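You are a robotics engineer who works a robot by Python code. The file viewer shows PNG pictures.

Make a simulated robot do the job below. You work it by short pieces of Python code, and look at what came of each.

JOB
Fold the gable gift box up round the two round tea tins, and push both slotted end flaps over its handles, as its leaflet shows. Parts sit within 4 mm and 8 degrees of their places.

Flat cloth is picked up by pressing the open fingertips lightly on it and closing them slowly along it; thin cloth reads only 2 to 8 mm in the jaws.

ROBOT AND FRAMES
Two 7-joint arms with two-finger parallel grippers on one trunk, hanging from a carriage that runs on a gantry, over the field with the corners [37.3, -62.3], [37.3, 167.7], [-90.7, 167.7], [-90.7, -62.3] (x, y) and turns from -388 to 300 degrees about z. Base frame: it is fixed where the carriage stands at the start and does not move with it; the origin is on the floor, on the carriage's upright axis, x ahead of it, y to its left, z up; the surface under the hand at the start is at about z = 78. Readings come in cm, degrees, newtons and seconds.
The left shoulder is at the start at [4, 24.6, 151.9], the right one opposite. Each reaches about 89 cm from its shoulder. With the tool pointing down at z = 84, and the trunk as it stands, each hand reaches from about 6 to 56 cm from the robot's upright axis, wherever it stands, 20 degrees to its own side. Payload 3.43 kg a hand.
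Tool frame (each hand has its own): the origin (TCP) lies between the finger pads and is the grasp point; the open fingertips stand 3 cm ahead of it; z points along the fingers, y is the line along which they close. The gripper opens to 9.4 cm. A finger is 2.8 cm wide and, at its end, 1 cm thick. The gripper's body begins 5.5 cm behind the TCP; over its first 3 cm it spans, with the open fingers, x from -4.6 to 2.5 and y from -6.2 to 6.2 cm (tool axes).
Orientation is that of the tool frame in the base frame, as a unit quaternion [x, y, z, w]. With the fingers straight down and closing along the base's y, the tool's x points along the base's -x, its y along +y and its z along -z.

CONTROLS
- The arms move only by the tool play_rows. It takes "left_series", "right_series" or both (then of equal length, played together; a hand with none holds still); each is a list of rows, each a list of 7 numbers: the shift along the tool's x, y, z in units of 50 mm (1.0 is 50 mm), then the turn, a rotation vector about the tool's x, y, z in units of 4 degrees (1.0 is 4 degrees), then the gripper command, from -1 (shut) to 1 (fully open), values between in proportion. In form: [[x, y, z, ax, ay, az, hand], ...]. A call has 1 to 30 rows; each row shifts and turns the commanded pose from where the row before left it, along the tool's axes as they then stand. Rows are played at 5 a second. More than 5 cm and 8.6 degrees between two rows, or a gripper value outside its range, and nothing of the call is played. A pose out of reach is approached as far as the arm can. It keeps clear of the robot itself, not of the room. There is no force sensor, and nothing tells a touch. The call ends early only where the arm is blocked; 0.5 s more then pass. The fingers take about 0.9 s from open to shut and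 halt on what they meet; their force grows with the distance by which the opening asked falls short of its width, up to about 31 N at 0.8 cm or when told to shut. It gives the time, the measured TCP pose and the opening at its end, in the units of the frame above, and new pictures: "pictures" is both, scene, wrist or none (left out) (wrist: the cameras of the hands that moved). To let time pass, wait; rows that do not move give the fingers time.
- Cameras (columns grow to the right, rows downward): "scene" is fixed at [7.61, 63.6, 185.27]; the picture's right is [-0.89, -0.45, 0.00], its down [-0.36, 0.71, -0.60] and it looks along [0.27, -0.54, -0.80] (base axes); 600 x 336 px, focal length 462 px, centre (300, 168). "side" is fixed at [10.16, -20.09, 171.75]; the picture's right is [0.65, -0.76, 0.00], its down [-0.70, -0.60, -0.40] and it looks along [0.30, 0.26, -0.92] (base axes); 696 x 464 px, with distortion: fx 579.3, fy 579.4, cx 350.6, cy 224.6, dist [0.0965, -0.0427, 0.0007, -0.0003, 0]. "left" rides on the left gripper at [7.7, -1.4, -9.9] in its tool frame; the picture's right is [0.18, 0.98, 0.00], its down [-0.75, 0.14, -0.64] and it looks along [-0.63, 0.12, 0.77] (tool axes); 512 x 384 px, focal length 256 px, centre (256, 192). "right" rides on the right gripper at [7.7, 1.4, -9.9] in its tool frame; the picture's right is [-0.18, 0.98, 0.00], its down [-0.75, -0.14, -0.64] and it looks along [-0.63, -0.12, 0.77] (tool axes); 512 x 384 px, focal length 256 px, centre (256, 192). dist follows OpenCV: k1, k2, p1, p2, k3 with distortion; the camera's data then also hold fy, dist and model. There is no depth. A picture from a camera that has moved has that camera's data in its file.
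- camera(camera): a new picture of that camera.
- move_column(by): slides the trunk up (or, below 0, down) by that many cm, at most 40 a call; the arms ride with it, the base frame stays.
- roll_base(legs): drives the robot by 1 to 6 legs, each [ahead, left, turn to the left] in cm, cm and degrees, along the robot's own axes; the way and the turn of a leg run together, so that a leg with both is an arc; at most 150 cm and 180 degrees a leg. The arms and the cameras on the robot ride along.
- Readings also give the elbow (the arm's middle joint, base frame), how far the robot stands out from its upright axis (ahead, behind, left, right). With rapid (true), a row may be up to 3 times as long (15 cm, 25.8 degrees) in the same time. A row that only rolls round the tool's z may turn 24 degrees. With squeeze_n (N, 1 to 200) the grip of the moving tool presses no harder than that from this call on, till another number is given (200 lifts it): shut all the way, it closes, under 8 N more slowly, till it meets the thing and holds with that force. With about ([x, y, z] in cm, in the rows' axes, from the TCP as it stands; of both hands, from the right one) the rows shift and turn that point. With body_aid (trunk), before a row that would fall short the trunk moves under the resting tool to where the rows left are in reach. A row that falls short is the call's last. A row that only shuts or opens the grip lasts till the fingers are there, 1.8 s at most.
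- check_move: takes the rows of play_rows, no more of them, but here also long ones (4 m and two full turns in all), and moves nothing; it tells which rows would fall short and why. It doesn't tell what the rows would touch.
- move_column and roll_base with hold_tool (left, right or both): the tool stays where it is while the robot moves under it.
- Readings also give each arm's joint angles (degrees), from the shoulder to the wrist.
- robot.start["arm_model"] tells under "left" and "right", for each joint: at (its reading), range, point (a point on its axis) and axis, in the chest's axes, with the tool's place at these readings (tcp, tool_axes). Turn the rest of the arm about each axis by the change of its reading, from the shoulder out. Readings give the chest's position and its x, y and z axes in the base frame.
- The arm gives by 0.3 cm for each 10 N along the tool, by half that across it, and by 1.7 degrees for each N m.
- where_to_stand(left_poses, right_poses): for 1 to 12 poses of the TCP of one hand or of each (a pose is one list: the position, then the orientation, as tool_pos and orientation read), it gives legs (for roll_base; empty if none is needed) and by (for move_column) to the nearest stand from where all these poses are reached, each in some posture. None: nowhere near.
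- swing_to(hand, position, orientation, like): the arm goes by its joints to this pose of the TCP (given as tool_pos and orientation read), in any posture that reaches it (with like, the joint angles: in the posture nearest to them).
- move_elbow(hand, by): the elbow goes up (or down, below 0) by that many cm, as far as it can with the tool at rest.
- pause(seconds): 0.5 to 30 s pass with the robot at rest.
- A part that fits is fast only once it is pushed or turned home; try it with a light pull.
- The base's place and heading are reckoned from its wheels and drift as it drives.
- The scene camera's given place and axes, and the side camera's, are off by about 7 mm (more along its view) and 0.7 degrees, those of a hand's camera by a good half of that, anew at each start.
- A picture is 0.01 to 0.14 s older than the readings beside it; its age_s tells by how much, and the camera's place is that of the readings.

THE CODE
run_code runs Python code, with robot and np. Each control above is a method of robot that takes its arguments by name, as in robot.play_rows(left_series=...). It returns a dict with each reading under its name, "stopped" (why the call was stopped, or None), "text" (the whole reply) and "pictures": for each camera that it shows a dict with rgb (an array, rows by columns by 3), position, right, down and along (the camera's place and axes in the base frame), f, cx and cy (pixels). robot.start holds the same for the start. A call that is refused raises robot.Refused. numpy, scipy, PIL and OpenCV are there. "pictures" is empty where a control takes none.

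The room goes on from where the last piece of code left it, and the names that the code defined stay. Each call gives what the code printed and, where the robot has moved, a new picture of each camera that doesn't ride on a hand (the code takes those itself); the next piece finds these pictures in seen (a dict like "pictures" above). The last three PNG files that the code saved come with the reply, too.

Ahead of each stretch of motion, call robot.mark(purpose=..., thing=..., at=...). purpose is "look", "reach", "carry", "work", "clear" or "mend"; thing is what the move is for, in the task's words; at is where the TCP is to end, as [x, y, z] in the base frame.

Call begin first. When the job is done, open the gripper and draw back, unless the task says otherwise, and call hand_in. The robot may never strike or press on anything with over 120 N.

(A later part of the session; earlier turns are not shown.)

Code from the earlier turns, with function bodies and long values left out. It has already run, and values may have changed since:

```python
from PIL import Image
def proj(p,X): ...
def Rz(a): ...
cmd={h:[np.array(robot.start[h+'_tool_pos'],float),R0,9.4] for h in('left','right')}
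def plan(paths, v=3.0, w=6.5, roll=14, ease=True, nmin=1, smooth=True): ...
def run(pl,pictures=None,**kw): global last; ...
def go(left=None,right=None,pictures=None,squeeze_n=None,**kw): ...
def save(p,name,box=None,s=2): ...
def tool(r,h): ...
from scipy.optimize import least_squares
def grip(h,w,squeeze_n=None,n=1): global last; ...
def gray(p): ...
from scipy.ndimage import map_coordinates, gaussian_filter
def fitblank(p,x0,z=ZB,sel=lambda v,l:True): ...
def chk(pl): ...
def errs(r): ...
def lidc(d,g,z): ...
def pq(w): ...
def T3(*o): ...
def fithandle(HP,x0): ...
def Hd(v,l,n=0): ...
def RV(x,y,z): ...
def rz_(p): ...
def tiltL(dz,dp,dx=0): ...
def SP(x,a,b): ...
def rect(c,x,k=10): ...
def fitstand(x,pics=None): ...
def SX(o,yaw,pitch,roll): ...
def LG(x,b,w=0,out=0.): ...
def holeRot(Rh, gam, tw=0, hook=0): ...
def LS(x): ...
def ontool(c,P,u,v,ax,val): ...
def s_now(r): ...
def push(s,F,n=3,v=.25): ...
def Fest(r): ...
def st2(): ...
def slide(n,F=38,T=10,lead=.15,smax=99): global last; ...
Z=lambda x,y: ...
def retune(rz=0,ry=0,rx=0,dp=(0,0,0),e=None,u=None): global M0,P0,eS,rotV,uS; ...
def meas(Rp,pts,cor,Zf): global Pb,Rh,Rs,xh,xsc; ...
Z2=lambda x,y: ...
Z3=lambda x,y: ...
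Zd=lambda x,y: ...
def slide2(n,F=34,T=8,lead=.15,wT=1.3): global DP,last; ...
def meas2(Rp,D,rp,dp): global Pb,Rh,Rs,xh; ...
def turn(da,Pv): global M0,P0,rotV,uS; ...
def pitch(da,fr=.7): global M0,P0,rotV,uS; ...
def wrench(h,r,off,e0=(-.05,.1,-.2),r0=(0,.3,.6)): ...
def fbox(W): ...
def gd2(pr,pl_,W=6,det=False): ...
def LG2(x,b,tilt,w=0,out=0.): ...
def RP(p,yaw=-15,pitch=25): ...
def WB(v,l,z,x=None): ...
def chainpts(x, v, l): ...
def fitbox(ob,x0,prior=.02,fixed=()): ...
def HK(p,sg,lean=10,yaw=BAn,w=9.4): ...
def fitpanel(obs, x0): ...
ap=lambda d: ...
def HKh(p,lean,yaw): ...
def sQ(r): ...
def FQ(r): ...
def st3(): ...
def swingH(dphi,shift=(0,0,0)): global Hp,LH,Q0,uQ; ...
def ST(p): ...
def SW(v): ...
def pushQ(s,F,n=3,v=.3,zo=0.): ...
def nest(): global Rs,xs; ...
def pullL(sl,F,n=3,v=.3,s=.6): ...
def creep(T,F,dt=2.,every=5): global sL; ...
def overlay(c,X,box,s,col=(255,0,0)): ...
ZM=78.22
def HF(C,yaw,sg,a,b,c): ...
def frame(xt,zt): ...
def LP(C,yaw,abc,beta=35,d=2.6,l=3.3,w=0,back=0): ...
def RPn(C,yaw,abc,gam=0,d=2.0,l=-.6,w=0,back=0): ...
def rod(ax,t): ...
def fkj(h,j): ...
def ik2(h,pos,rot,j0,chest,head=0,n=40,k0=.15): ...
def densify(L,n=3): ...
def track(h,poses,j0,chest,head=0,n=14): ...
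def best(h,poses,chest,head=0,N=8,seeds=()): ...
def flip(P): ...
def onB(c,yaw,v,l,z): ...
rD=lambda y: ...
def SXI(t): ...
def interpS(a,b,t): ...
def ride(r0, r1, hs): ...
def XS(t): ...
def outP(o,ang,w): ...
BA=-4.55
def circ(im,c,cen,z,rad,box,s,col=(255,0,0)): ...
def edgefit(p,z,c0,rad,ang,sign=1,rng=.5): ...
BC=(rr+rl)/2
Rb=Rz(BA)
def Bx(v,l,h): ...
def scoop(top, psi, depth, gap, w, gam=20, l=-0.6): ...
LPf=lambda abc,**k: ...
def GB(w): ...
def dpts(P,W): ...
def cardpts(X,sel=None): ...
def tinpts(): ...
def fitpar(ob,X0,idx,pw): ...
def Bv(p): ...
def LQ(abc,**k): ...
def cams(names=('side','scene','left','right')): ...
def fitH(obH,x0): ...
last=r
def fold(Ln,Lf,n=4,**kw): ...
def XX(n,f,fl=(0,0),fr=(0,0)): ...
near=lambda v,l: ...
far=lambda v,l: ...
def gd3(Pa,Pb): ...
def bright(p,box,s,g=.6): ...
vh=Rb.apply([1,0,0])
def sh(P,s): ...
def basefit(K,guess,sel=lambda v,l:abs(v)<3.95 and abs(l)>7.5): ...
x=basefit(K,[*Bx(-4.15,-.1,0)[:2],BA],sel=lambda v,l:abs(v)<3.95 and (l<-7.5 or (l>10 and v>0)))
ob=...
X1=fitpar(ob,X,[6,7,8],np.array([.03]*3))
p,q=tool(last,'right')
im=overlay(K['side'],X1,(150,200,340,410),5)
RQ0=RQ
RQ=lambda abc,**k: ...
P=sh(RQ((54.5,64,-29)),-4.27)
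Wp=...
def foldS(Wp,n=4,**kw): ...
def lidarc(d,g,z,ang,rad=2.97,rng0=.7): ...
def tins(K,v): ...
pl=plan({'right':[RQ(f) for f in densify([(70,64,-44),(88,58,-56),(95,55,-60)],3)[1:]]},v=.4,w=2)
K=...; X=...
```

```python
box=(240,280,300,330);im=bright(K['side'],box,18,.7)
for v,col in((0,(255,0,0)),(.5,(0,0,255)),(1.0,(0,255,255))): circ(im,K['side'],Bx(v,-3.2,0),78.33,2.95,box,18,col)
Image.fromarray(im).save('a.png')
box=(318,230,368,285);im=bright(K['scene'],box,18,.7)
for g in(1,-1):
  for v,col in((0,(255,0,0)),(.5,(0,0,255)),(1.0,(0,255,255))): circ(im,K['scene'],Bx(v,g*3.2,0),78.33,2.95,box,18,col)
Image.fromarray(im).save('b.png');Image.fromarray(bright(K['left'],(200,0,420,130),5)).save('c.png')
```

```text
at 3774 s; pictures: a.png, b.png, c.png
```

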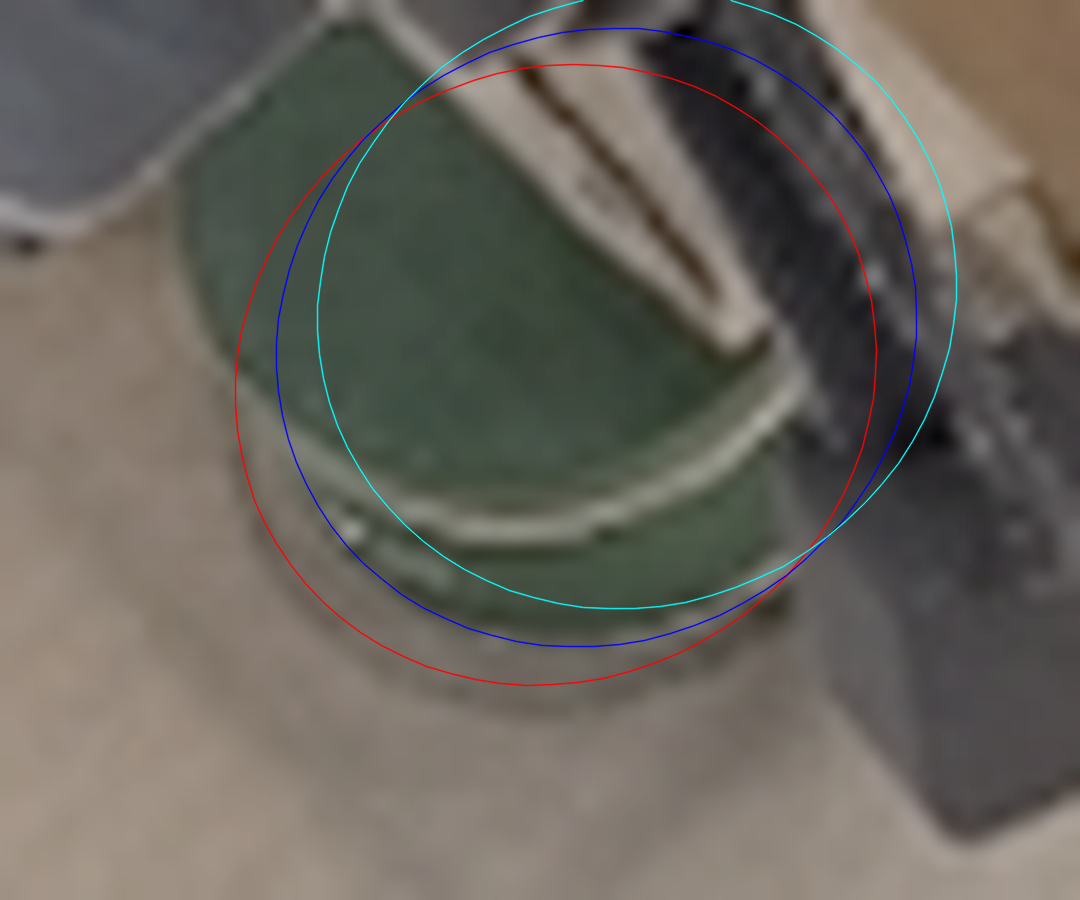

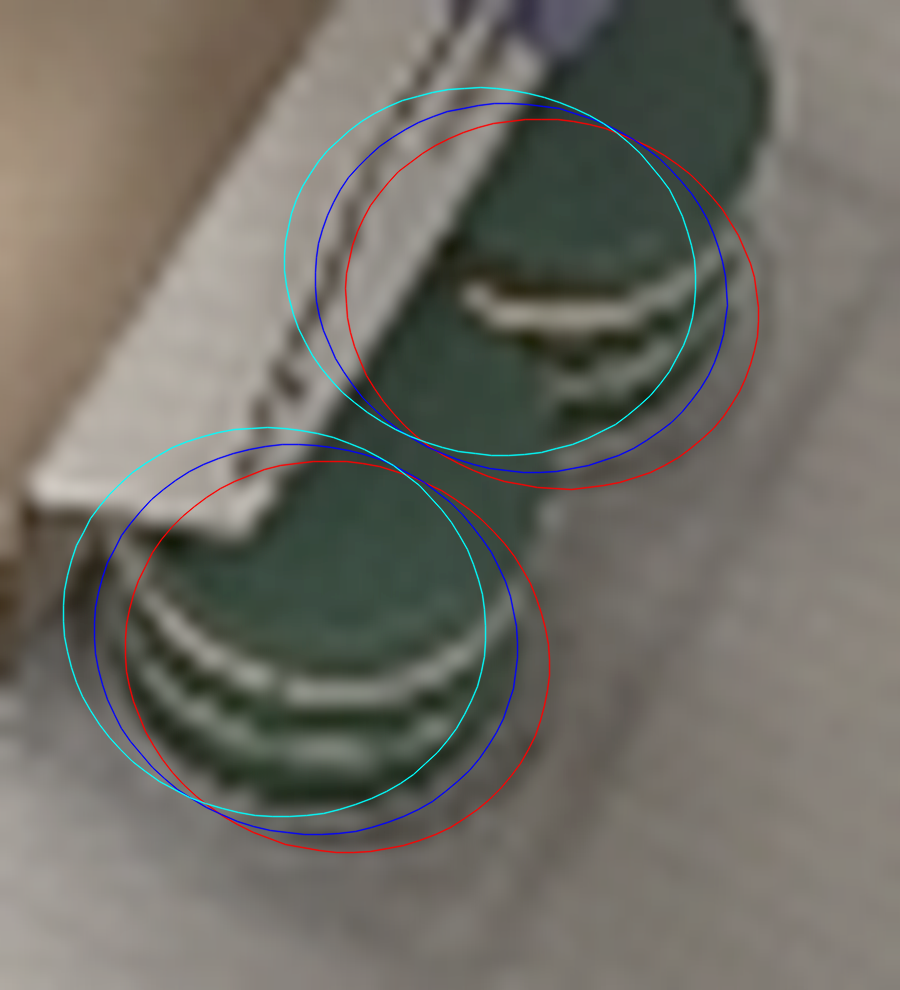

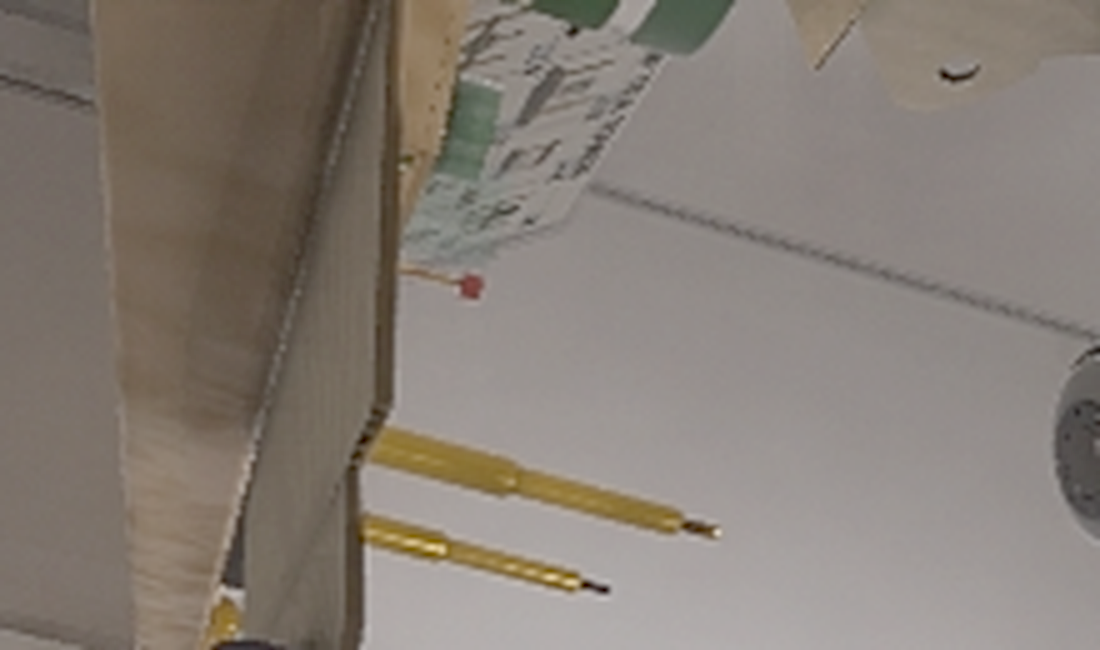

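```python
r=go(right=[RQ((100,55,-65))],v=.2,w=2)
K=cams();tins(K,0)
box=(240,280,300,330);im=bright(K['side'],box,18,.7)
circ(im,K['side'],Bx(-.15,-3.35,0),78.33,2.95,box,18)
Image.fromarray(im).save('a.png')
box=(318,230,368,285);im=bright(K['scene'],box,18,.7)
for g in(1,-1): circ(im,K['scene'],Bx(0,g*3.2,0),78.33,2.95,box,18)
Image.fromarray(im).save('b.png');Image.fromarray(bright(K['right'],(200,0,340,160),7)).save('c.png')
```

```text
left [ 3.69 17.67 79.12] err [-0.0405  0.0603  0.0772] rot err [ 0.  -0.3 -0.2] w 0.18 j [-18.9, 38.6, -88.8, 73.6, 56.9, 49.0, -58.0]
right [22.03  9.07 93.49] err [0.1675 0.0591 0.109 ] rot err [-0.2 -0.   0. ] w 0.12 j [63.1, 18.6, -103.3, 124.1, -62.7, -37.2, 98.0]
t 3775.7 stopped None chest [0.34, 5.93, 135.98]
side L [-0.24  3.21] R [-0.01 -3.25] | scene L [0.05 3.04] R [ 0.07 -3.31]
at 3776 s; pictures: scene, side, a.png, b.png, c.png
```

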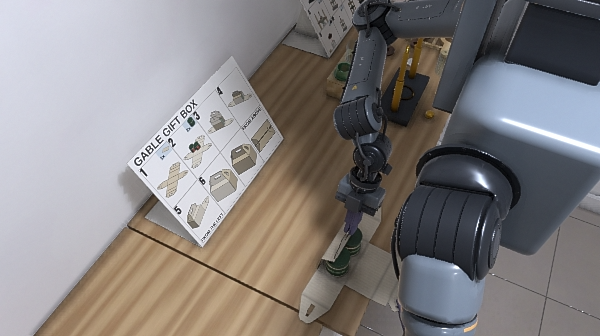

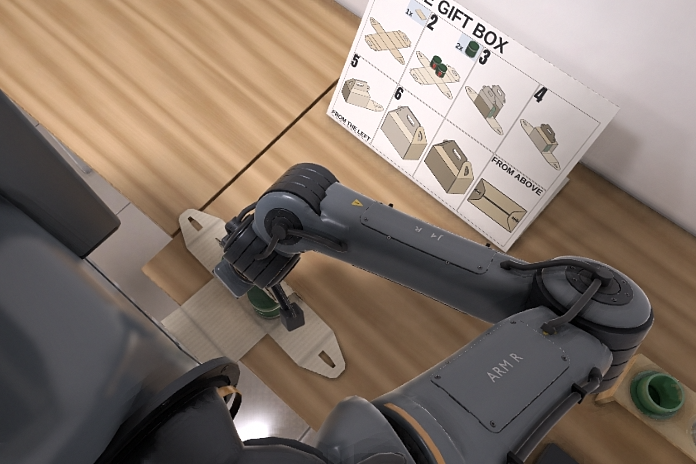

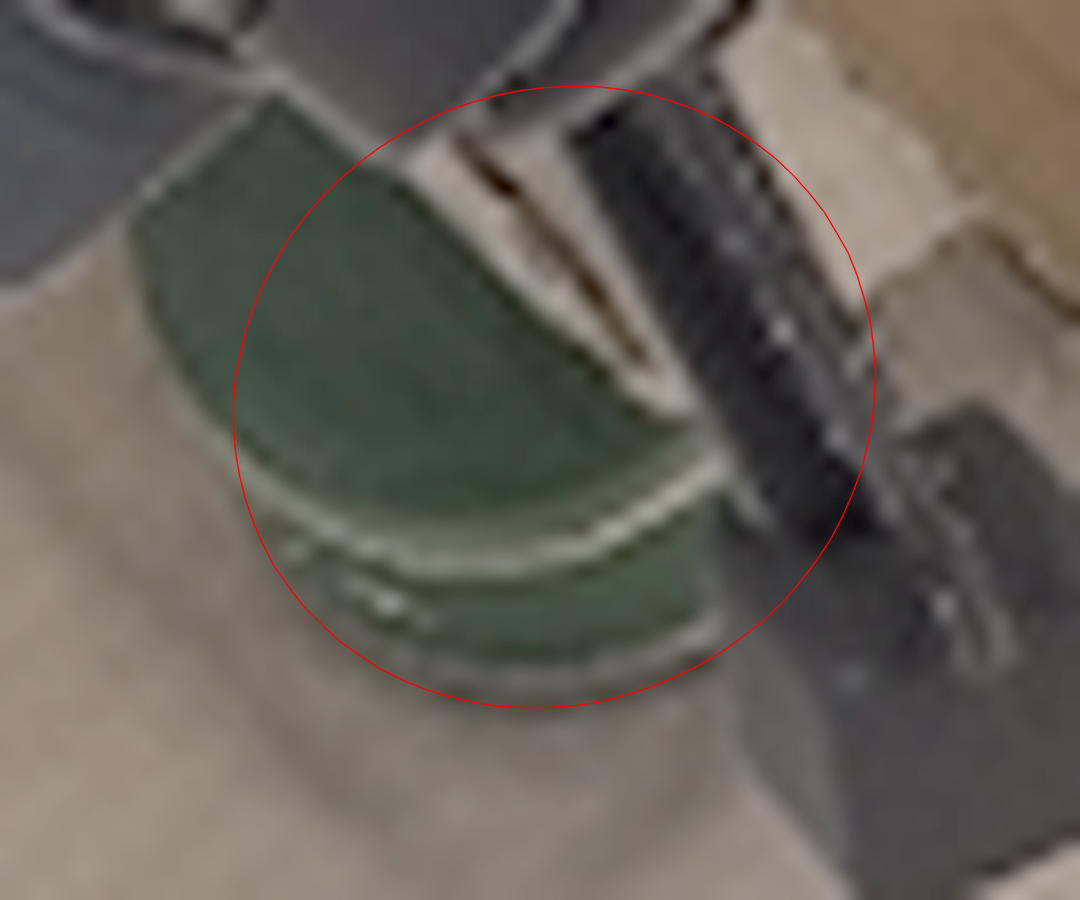

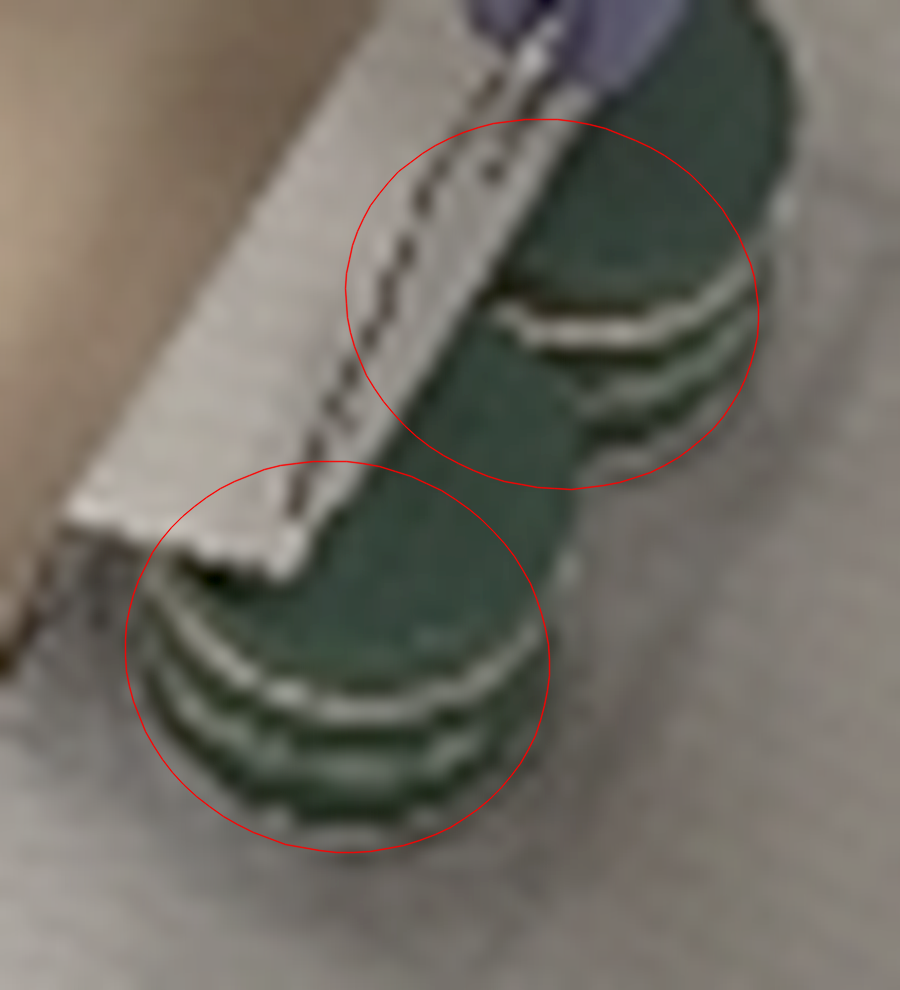

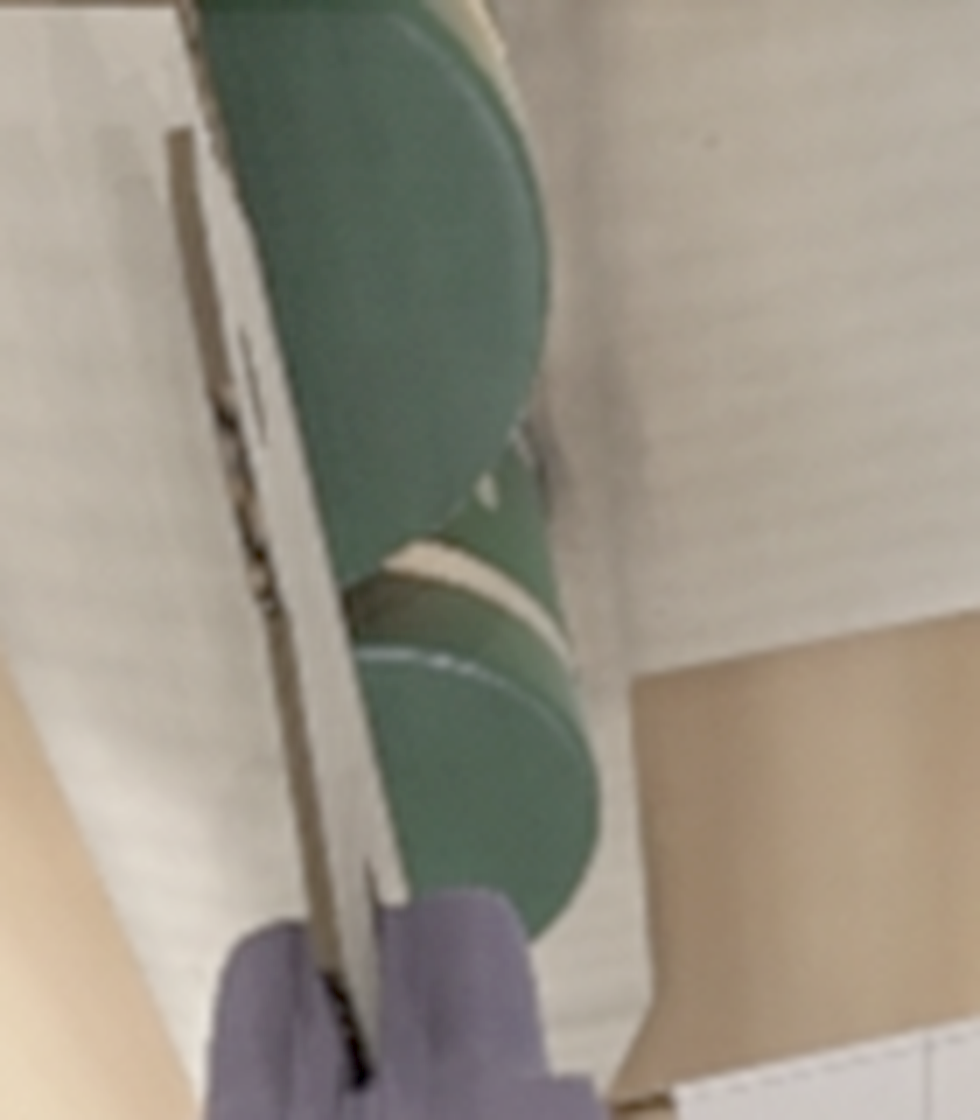

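```python
robot.mark(purpose='work',thing='far roof and handle creases',at=RQ((85,105,-105))[0].tolist())
r=go(right=[RQ((101,55,-66))],v=.1,w=2)
pl=plan({'right':[RQ(f) for f in densify([(101,55,-66),(90,68,-68),(86,88,-85),(85,104,-103)],3)[1:]]},v=.4,w=2)
if chk(pl):
    r=run(pl);K=cams();X=XX((2,2,0),(85,104,-103));tins(K,0)
    Image.fromarray(overlay(K['side'],X,(180,220,340,360),7)).save('a.png');Image.fromarray(overlay(K['right'],X,None,2.2)).save('b.png');Image.fromarray(overlay(K['scene'],X,(300,205,390,305),10)).save('c.png')
```

```text
left [ 3.69 17.67 79.11] err [-0.0405  0.0603  0.0672] rot err [ 0.  -0.3 -0.2] w 0.18 j [-18.9, 38.7, -88.8, 73.6, 56.9, 49.0, -58.0]
right [21.84  9.01 93.36] err [ 0.1276 -0.0129  0.0599] rot err [-0.2 -0.   0. ] w 0.12 j [62.9, 18.5, -103.4, 124.0, -62.7, -37.4, 98.0]
t 3776.5 stopped None chest [0.34, 5.92, 135.97]
11 every row is in reach
left [ 3.71 17.67 79.12] err [-0.0205  0.0603  0.0772] rot err [-0.1 -0.1 -0.3] w 0.18 j [-18.9, 38.7, -88.8, 73.7, 56.9, 48.9, -58.0]
right [23.82  8.96 91.39] err [-0.0778  0.111   0.06  ] rot err [-0.2 -0.4  0. ] w 0.12 j [61.6, 21.0, -102.4, 118.3, -58.7, -31.0, 90.1]
t 3779.0 stopped None chest [0.34, 5.92, 135.97]
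side L [-0.08  3.28] R [-0.1  -3.17] | scene L [-0.04  3.13] R [ 0.02 -3.33]
at 3779 s; pictures: scene, side, a.png, b.png, c.png
```

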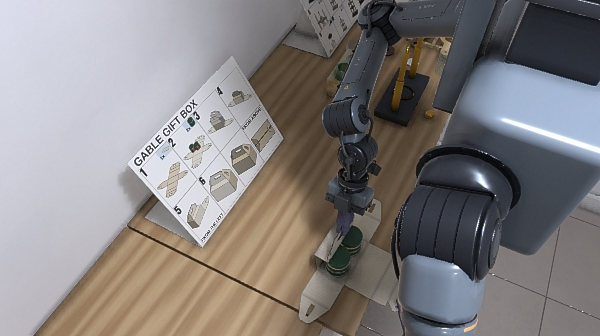

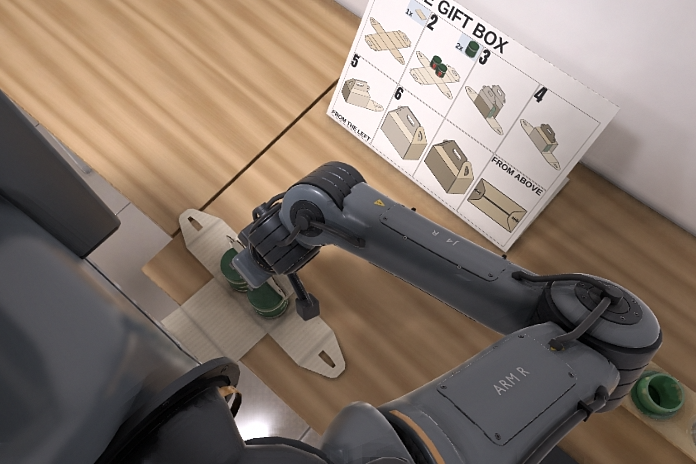

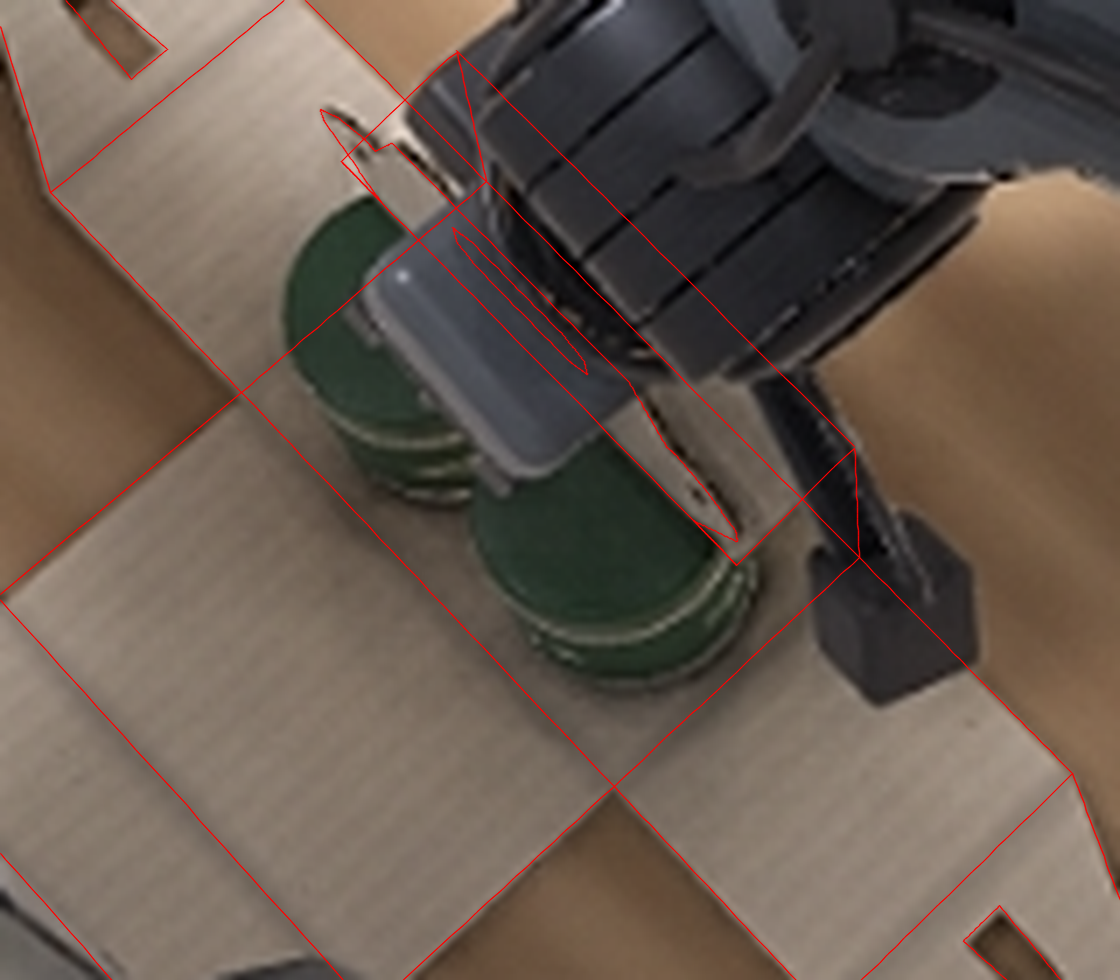

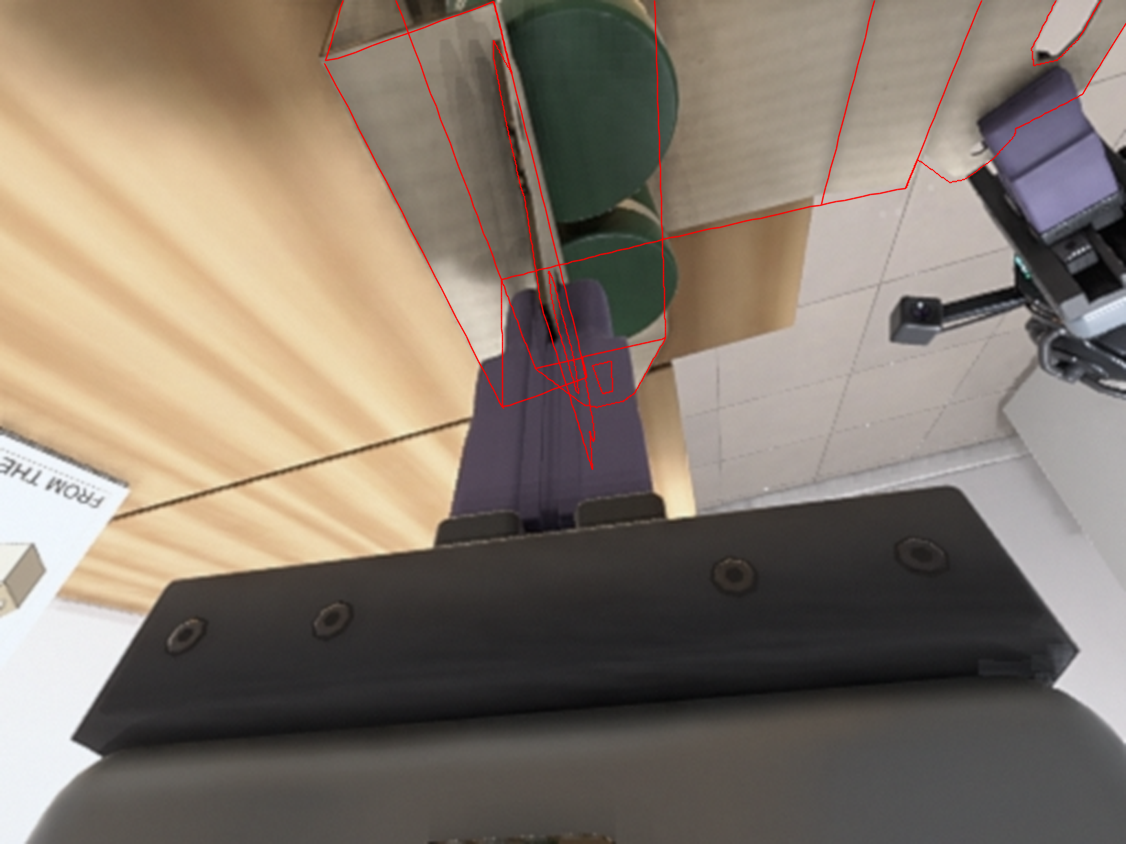

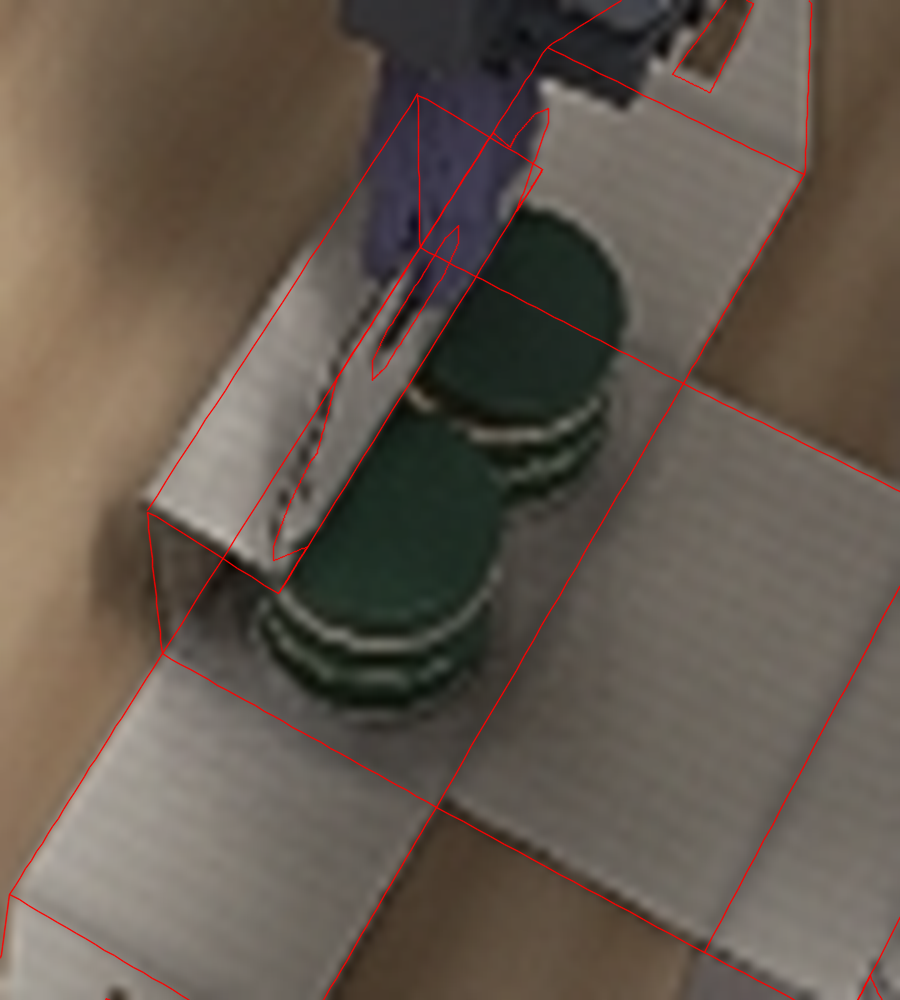

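```python
Wp=np.array([[0,2,2,0,85,104,-103],[0,12,6,0,76,74,-72],[0,40,14,0,60,62,-60]],float)
pl=foldS(Wp,v=.9,w=3.5)
if chk(pl):
    robot.mark(purpose='clear',thing='far handle',at=pl['right'][-1][0].tolist())
    r=run(pl);r=grip('right',4.5);K=cams();X=XX((40,14,0),(60,62,-60))
    Image.fromarray(overlay(K['side'],X,(130,160,410,400),4)).save('a.png');Image.fromarray(overlay(K['right'],X,None,2.2)).save('b.png');Image.fromarray(overlay(K['left'],X,None,2.2)).save('c.png')
```

```text
16 every row is in reach
left [ 8.78 17.37 89.53] err [0.027  0.16   0.0462] rot err [-0.2 -0.3 -0.4] w 0.18 j [-5.1, 69.2, -92.2, 127.0, 22.9, 1.3, -37.5]
right [31.24  8.3  93.3 ] err [0.1185 0.0259 0.0126] rot err [-0.1 -0.3 -0.2] w 0.12 j [65.2, 21.0, -94.6, 97.0, -64.6, 7.3, 82.1]
t 3782.6 stopped None chest [0.33, 5.92, 136.0]
left [ 8.78 17.37 89.52] err [0.027  0.16   0.0362] rot err [-0.3 -0.2 -0.3] w 0.18 j [-5.2, 69.1, -92.2, 126.9, 23.0, 1.3, -37.6]
right [31.23  8.26 93.26] err [ 0.1085 -0.0141 -0.0274] rot err [-0.1 -0.4 -0.2] w 4.51 j [65.2, 21.1, -94.6, 97.1, -64.6, 7.2, 82.0]
t 3783.6 stopped None chest [0.34, 5.92, 136.0]
at 3784 s; pictures: scene, side, a.png, b.png, c.png
```

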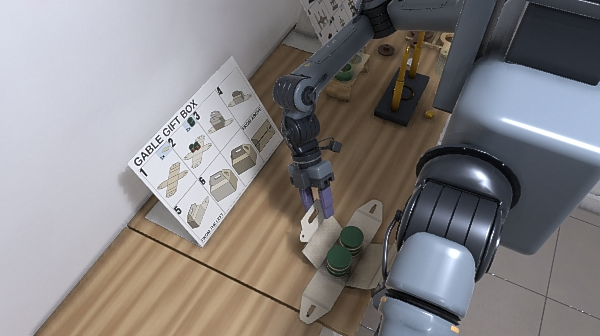

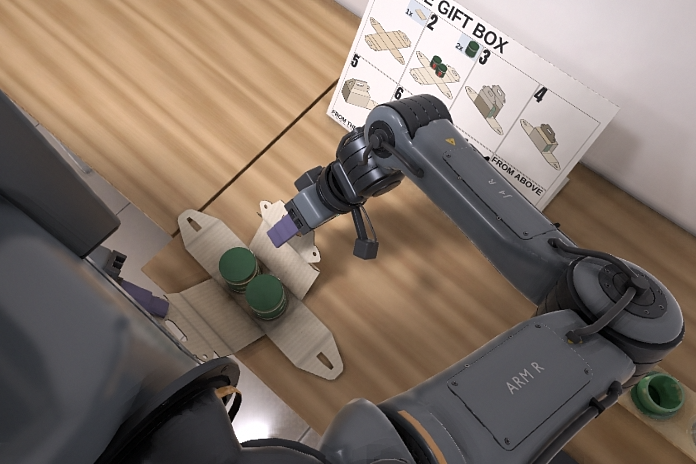

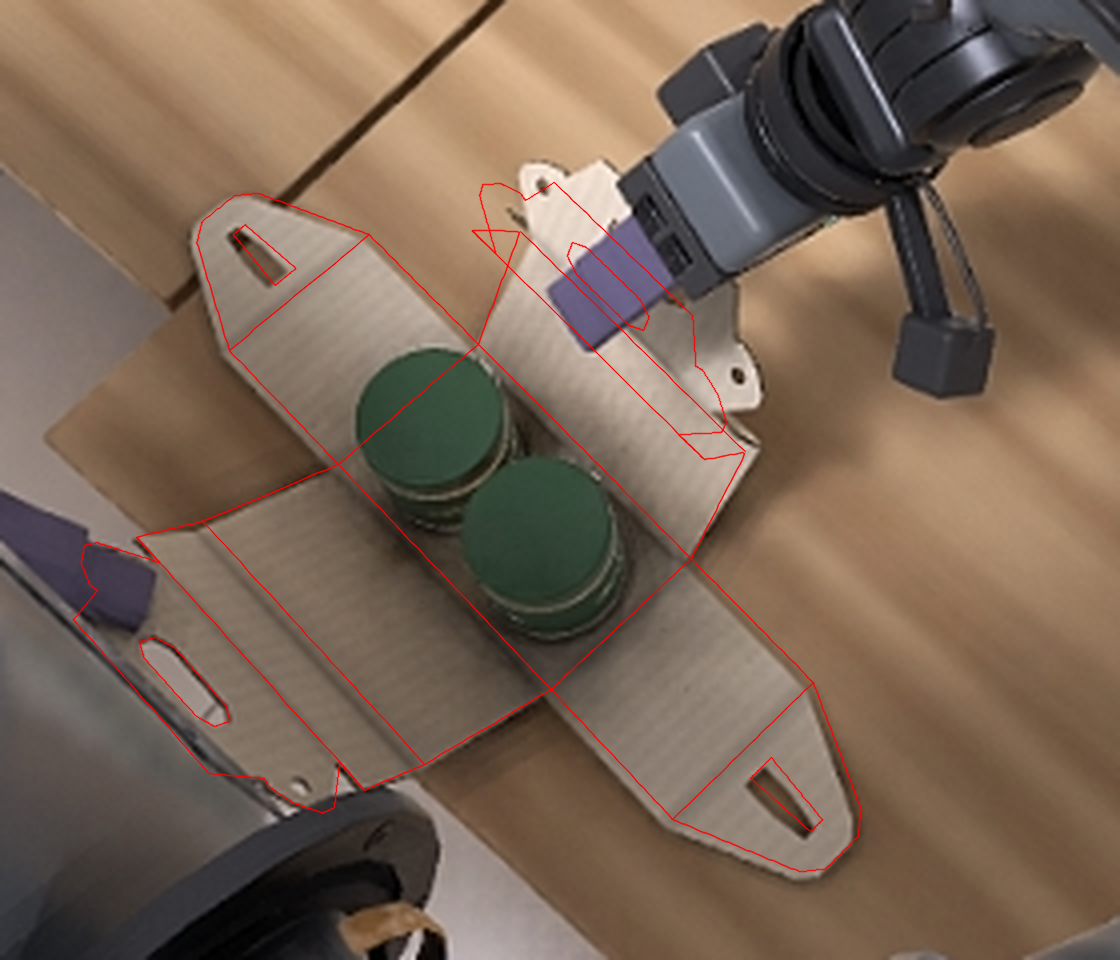

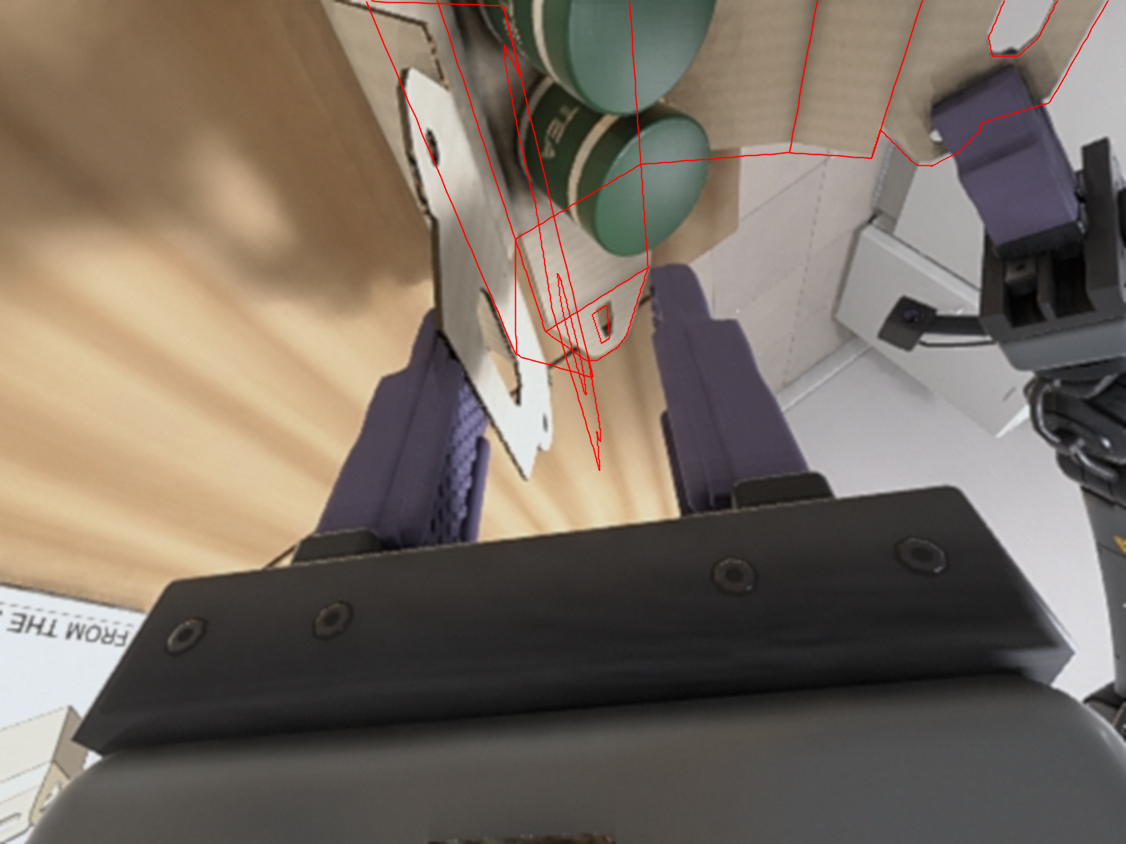

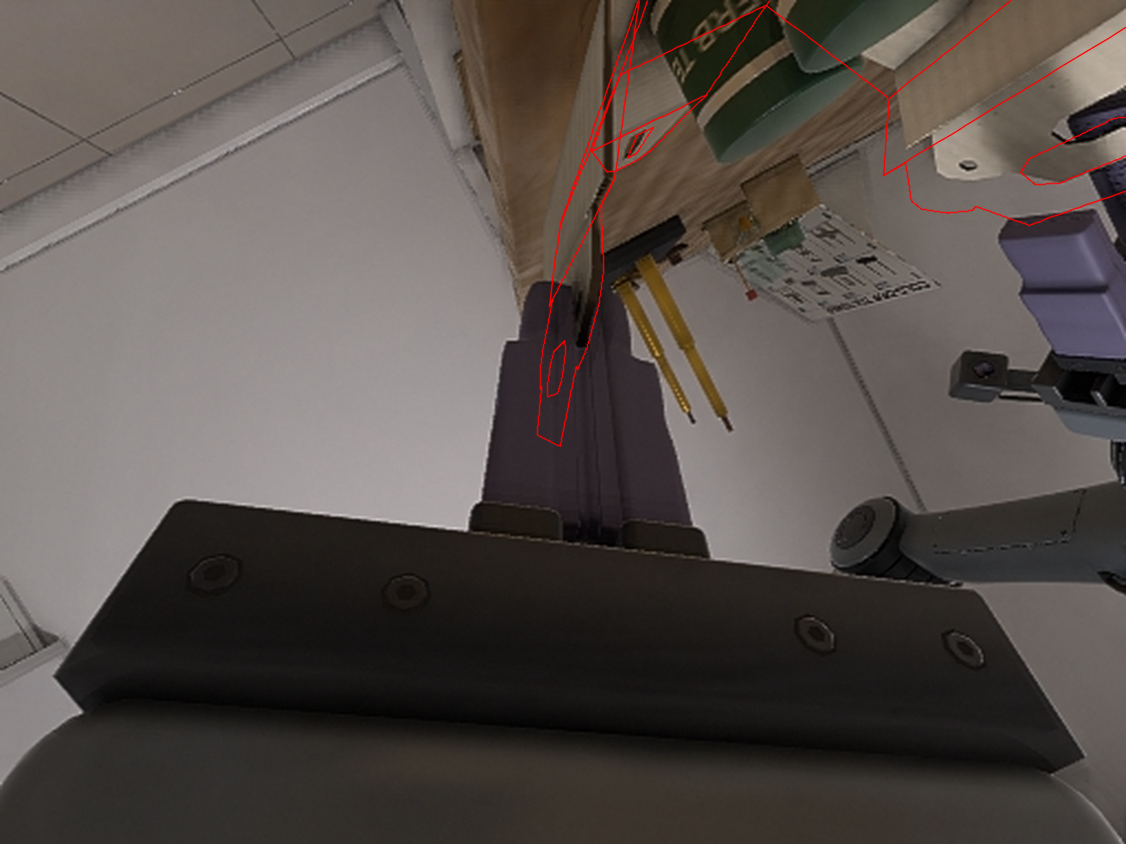

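```python
ob=[(K['side'],v,l,130+u/4,160+w/4) for v,l,u,w in[(17.2,5.6,543,185),(17.2,-5.6,738,375),(20.35,3.85,602,161),(14.75,-5.35,718,414),(11.1,-6.78,758,451),(3.87,-6.78,687,563),(-3.87,-6.78,545,694),(3.87,14.1,363,239),(-3.87,14.1,224,355),(3.87,-14.1,808,690),(-3.87,-14.1,667,825),(-14.75,6.78,138,537),(-14.75,-6.78,362,790)]]
ob+=[(K['right'],v,l,u/2.2,w/2.2) for v,l,u,w in[(17.2,-5.6,433,147),(17.2,5.6,545,425),(20.35,-3.85,440,335),(20.35,3.85,528,478),(14.75,-6.78,424,22),(11.1,-6.78,335,2)]]
ob+=[(K['left'],v,l,u/2.2,w/2.2) for v,l,u,w in[(17.2,-5.6,967,165),(11.1,-6.78,895,70),(14.75,-6.78,905,148)]]
X1=fitpar(ob,X,list(range(11)),np.array([1,1,5,30,30,30]+[.03]*5));print(Bv(X1[:3]).round(2),X1[3:].round(2))
p,q=tool(last,'right');print('top in tool',q.inv().apply(chainpts(X1,20.35,-.5)-p).round(2))
```

```text
d [-0.285  0.066 -0.256  0.007  0.014 -0.001 -8.805 -4.655  7.678 -1.387  6.643] res [-0.2  0.6 -0.4  0.3 -0.9 -0.6 -2.2 -0.1  0.3 -0.7 -0.4  0.5  0.   0.2  0.3  0.2 -0.1 -0.2 -0.3 -0.3 -0.1  0.  -0.5 -0.1  0.5  0.1 -1.5  2.9  0.1
  0.2 -0.1 -2.   0.5  3.   0.7  2.2 -4.9 -0.6 -1.1 -0.2 -1.8  0.6 -0.9  0.4]
[-0.29  0.04 -0.26] [  0.01   0.01  -0.08  51.2   57.35 -52.32  38.61  20.64   0.     0.     0.     0.     0.  ]
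top in tool [-0.77 -2.12  1.08]
at 3784 s; pictures: none, as the robot has not moved
```

```python
BC=BC+(-.29*vh)[:2];print(BC)
def VP(v,l,h,w,gam=15,tilt=0):
    # right hand from above, tip centre at (v,l,h); tilt>0 raises the near finger
    lh=Rb.apply([0,1,0]);u=Rb.apply([np.sin(np.radians(tilt)),0,np.cos(np.radians(tilt))]);s,c=np.sin(np.radians(gam)),np.cos(np.radians(gam));zt=-c*u+s*lh
    return [Bx(v,l,h)-3*zt,frame(-(c*lh+s*u),zt),w]
P0=cmd['right'];zt=P0[1].apply([0,0,1])
hb=77.9-ZM+1.4*np.sin(np.radians(15))
wr=[[P0[0]-3.6*zt,P0[1],4.5],VP(7,-8,15.5,4.5,20,18),VP(1.5,-12.5,8,4.2,17,4),VP(0,-11.5,1.2,4.2)]
pl=plan({'right':wr},v=2.6)
XF=XX((38.6,20,-4),(51,57,-52));W=np.r_[cardpts(XF,lambda v,l:abs(v)>3.9),tinpts()]
print([round(dpts(P,W),1) for P in pl['right']])
Ln=[(39,20,-4),(62,40,-25),(78,70,-62),(84,104,-103)]
for n in Ln: print(round(dpts(VP(0,-11.5,hb,4.2),cardpts(XX(n,(51,57,-52)),lambda v,l:abs(v)>3.9)),1),round(dpts(LQ(n),cardpts(XX(n,(51,57,-52)),far)),1),end=' | ')
if chk(pl):
    robot.mark(purpose='reach',thing='right end flap, to hold the base',at=VP(0,-11.5,hb,4.2)[0].tolist())
    r=run(pl);e=errs(r)[1]
    P=VP(0,-11.5,hb,4.2);P[0]=P[0]-[0,0,e[2]];r=go(right=[P],v=.4,pictures='wrist');save(r['pictures']['right'],'c.png',None,2)
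```

```text
[22.3363 10.6044]
[np.float64(0.5), np.float64(0.7), np.float64(1.0), np.float64(1.8), np.float64(3.3), np.float64(3.2), np.float64(3.3), np.float64(4.3), np.float64(5.0), np.float64(5.2), np.float64(5.0), np.float64(4.1), np.float64(3.7)]
3.5 18.1 | 3.5 13.5 | 2.7 8.6 | 3.2 6.8 | 13 every row is in reach
left [ 8.76 17.38 89.53] err [0.007  0.17   0.0462] rot err [-0.3 -0.2  0. ] w 0.18 j [-5.3, 69.1, -92.3, 126.9, 23.4, 1.2, -37.6]
right [21.53 -1.77 82.21] err [ 0.1676 -0.1367 -0.1078] rot err [ 0.  -0.1 -0. ] w 4.19 j [50.1, 37.0, -108.9, 117.2, -42.3, -42.6, 63.6]
t 3787.5 stopped None chest [0.33, 5.92, 136.02]
left [ 8.76 17.38 89.53] err [0.007  0.17   0.0462] rot err [-0.3 -0.2  0. ] w 0.18 j [-5.3, 69.1, -92.3, 126.9, 23.4, 1.3, -37.6]
right [21.47 -1.61 81.38] err [0.1076 0.0233 0.1121] rot err [0.  0.  0.1] w 4.19 j [49.3, 36.7, -109.3, 115.9, -40.6, -42.4, 61.9]
t 3788.7 stopped None chest [0.16, 5.88, 136.07]
at 3789 s; pictures: scene, side, c.png
```

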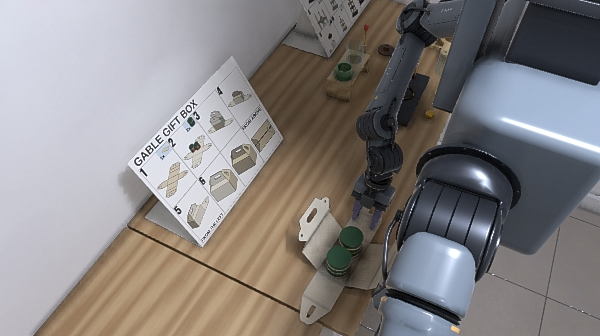

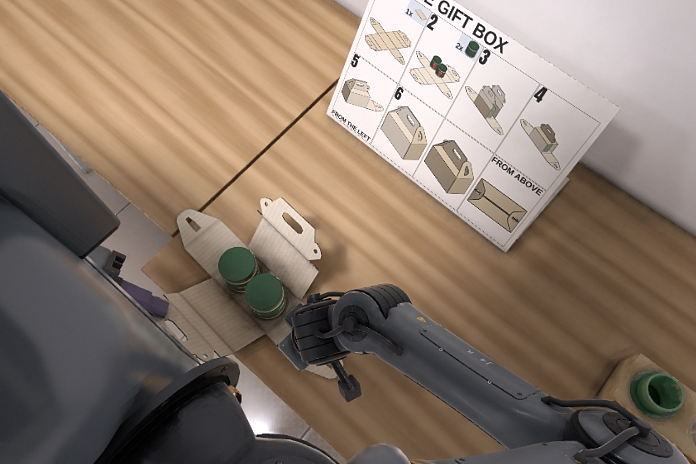

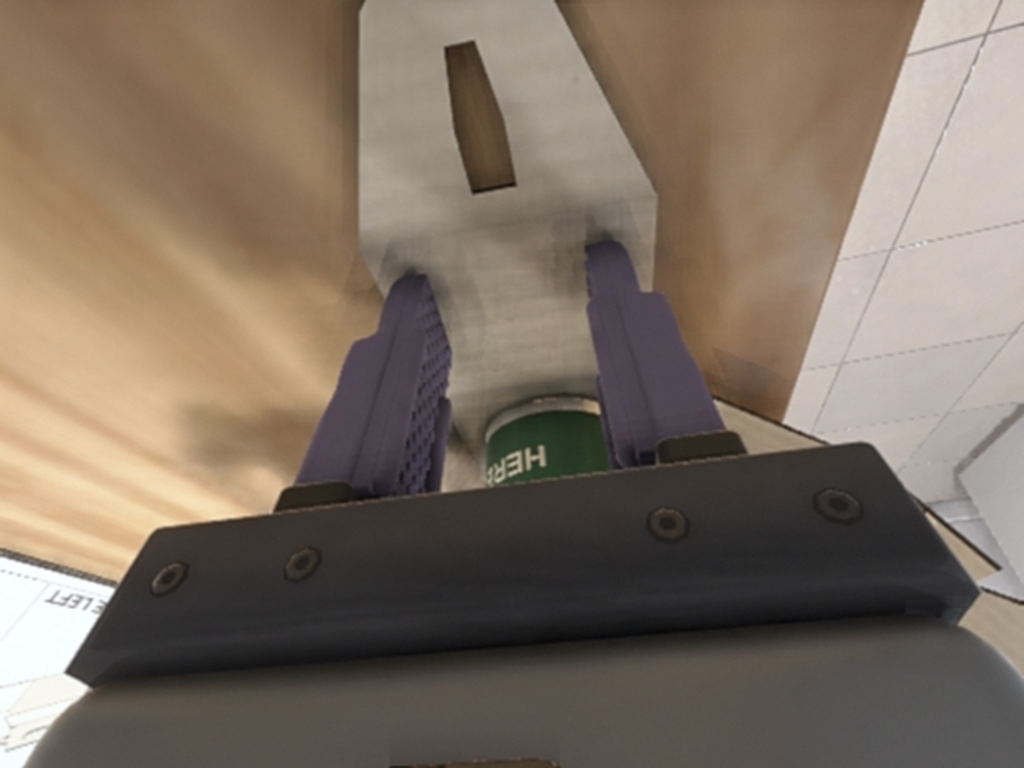

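```python
P=[cmd['right'][0]-[0,0,.18],cmd['right'][1],4.2]
robot.mark(purpose='work',thing='near roof and handle creases',at=LQ((84,104,-103))[0].tolist())
r=go(right=[P],v=.3)
pl=plan({'left':[LQ(n) for n in densify([(39,21,-5),(62,42,-28),(78,70,-62)],4)[1:]]},v=.7,w=3)
if chk(pl):
    r=run(pl);K=cams();X=XX((78,70,-62),(51,57,-52))
    Image.fromarray(overlay(K['side'],X,(130,160,410,400),4)).save('a.png');Image.fromarray(overlay(K['right'],X,None,2.2)).save('b.png');Image.fromarray(overlay(K['left'],X,None,2.2)).save('c.png')
```

```text
left [ 8.75 17.38 89.52] err [-0.003   0.17    0.0362] rot err [-0.3 -0.2  0. ] w 0.18 j [-5.3, 69.1, -92.3, 126.9, 23.4, 1.3, -37.6]
right [21.47 -1.61 81.36] err [0.1076 0.0233 0.2721] rot err [0.  0.  0.1] w 4.19 j [49.2, 36.7, -109.3, 115.8, -40.7, -42.4, 61.9]
t 3789.2 stopped None chest [0.17, 5.87, 136.07]
19 every row is in reach
left [20.24 16.56 92.08] err [0.1908 0.2489 0.3365] rot err [-0.2 -0.2  0.3] w 0.18 j [22.3, 68.2, -79.4, 129.1, -23.7, -5.8, 20.0]
right [21.48 -1.61 81.36] err [0.1176 0.0233 0.2721] rot err [-0.  -0.1  0. ] w 4.19 j [49.3, 36.7, -109.2, 115.9, -40.9, -42.4, 62.1]
t 3793.3 stopped None chest [0.27, 5.92, 135.95]
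at 3793 s; pictures: scene, side, a.png, b.png, c.png
```

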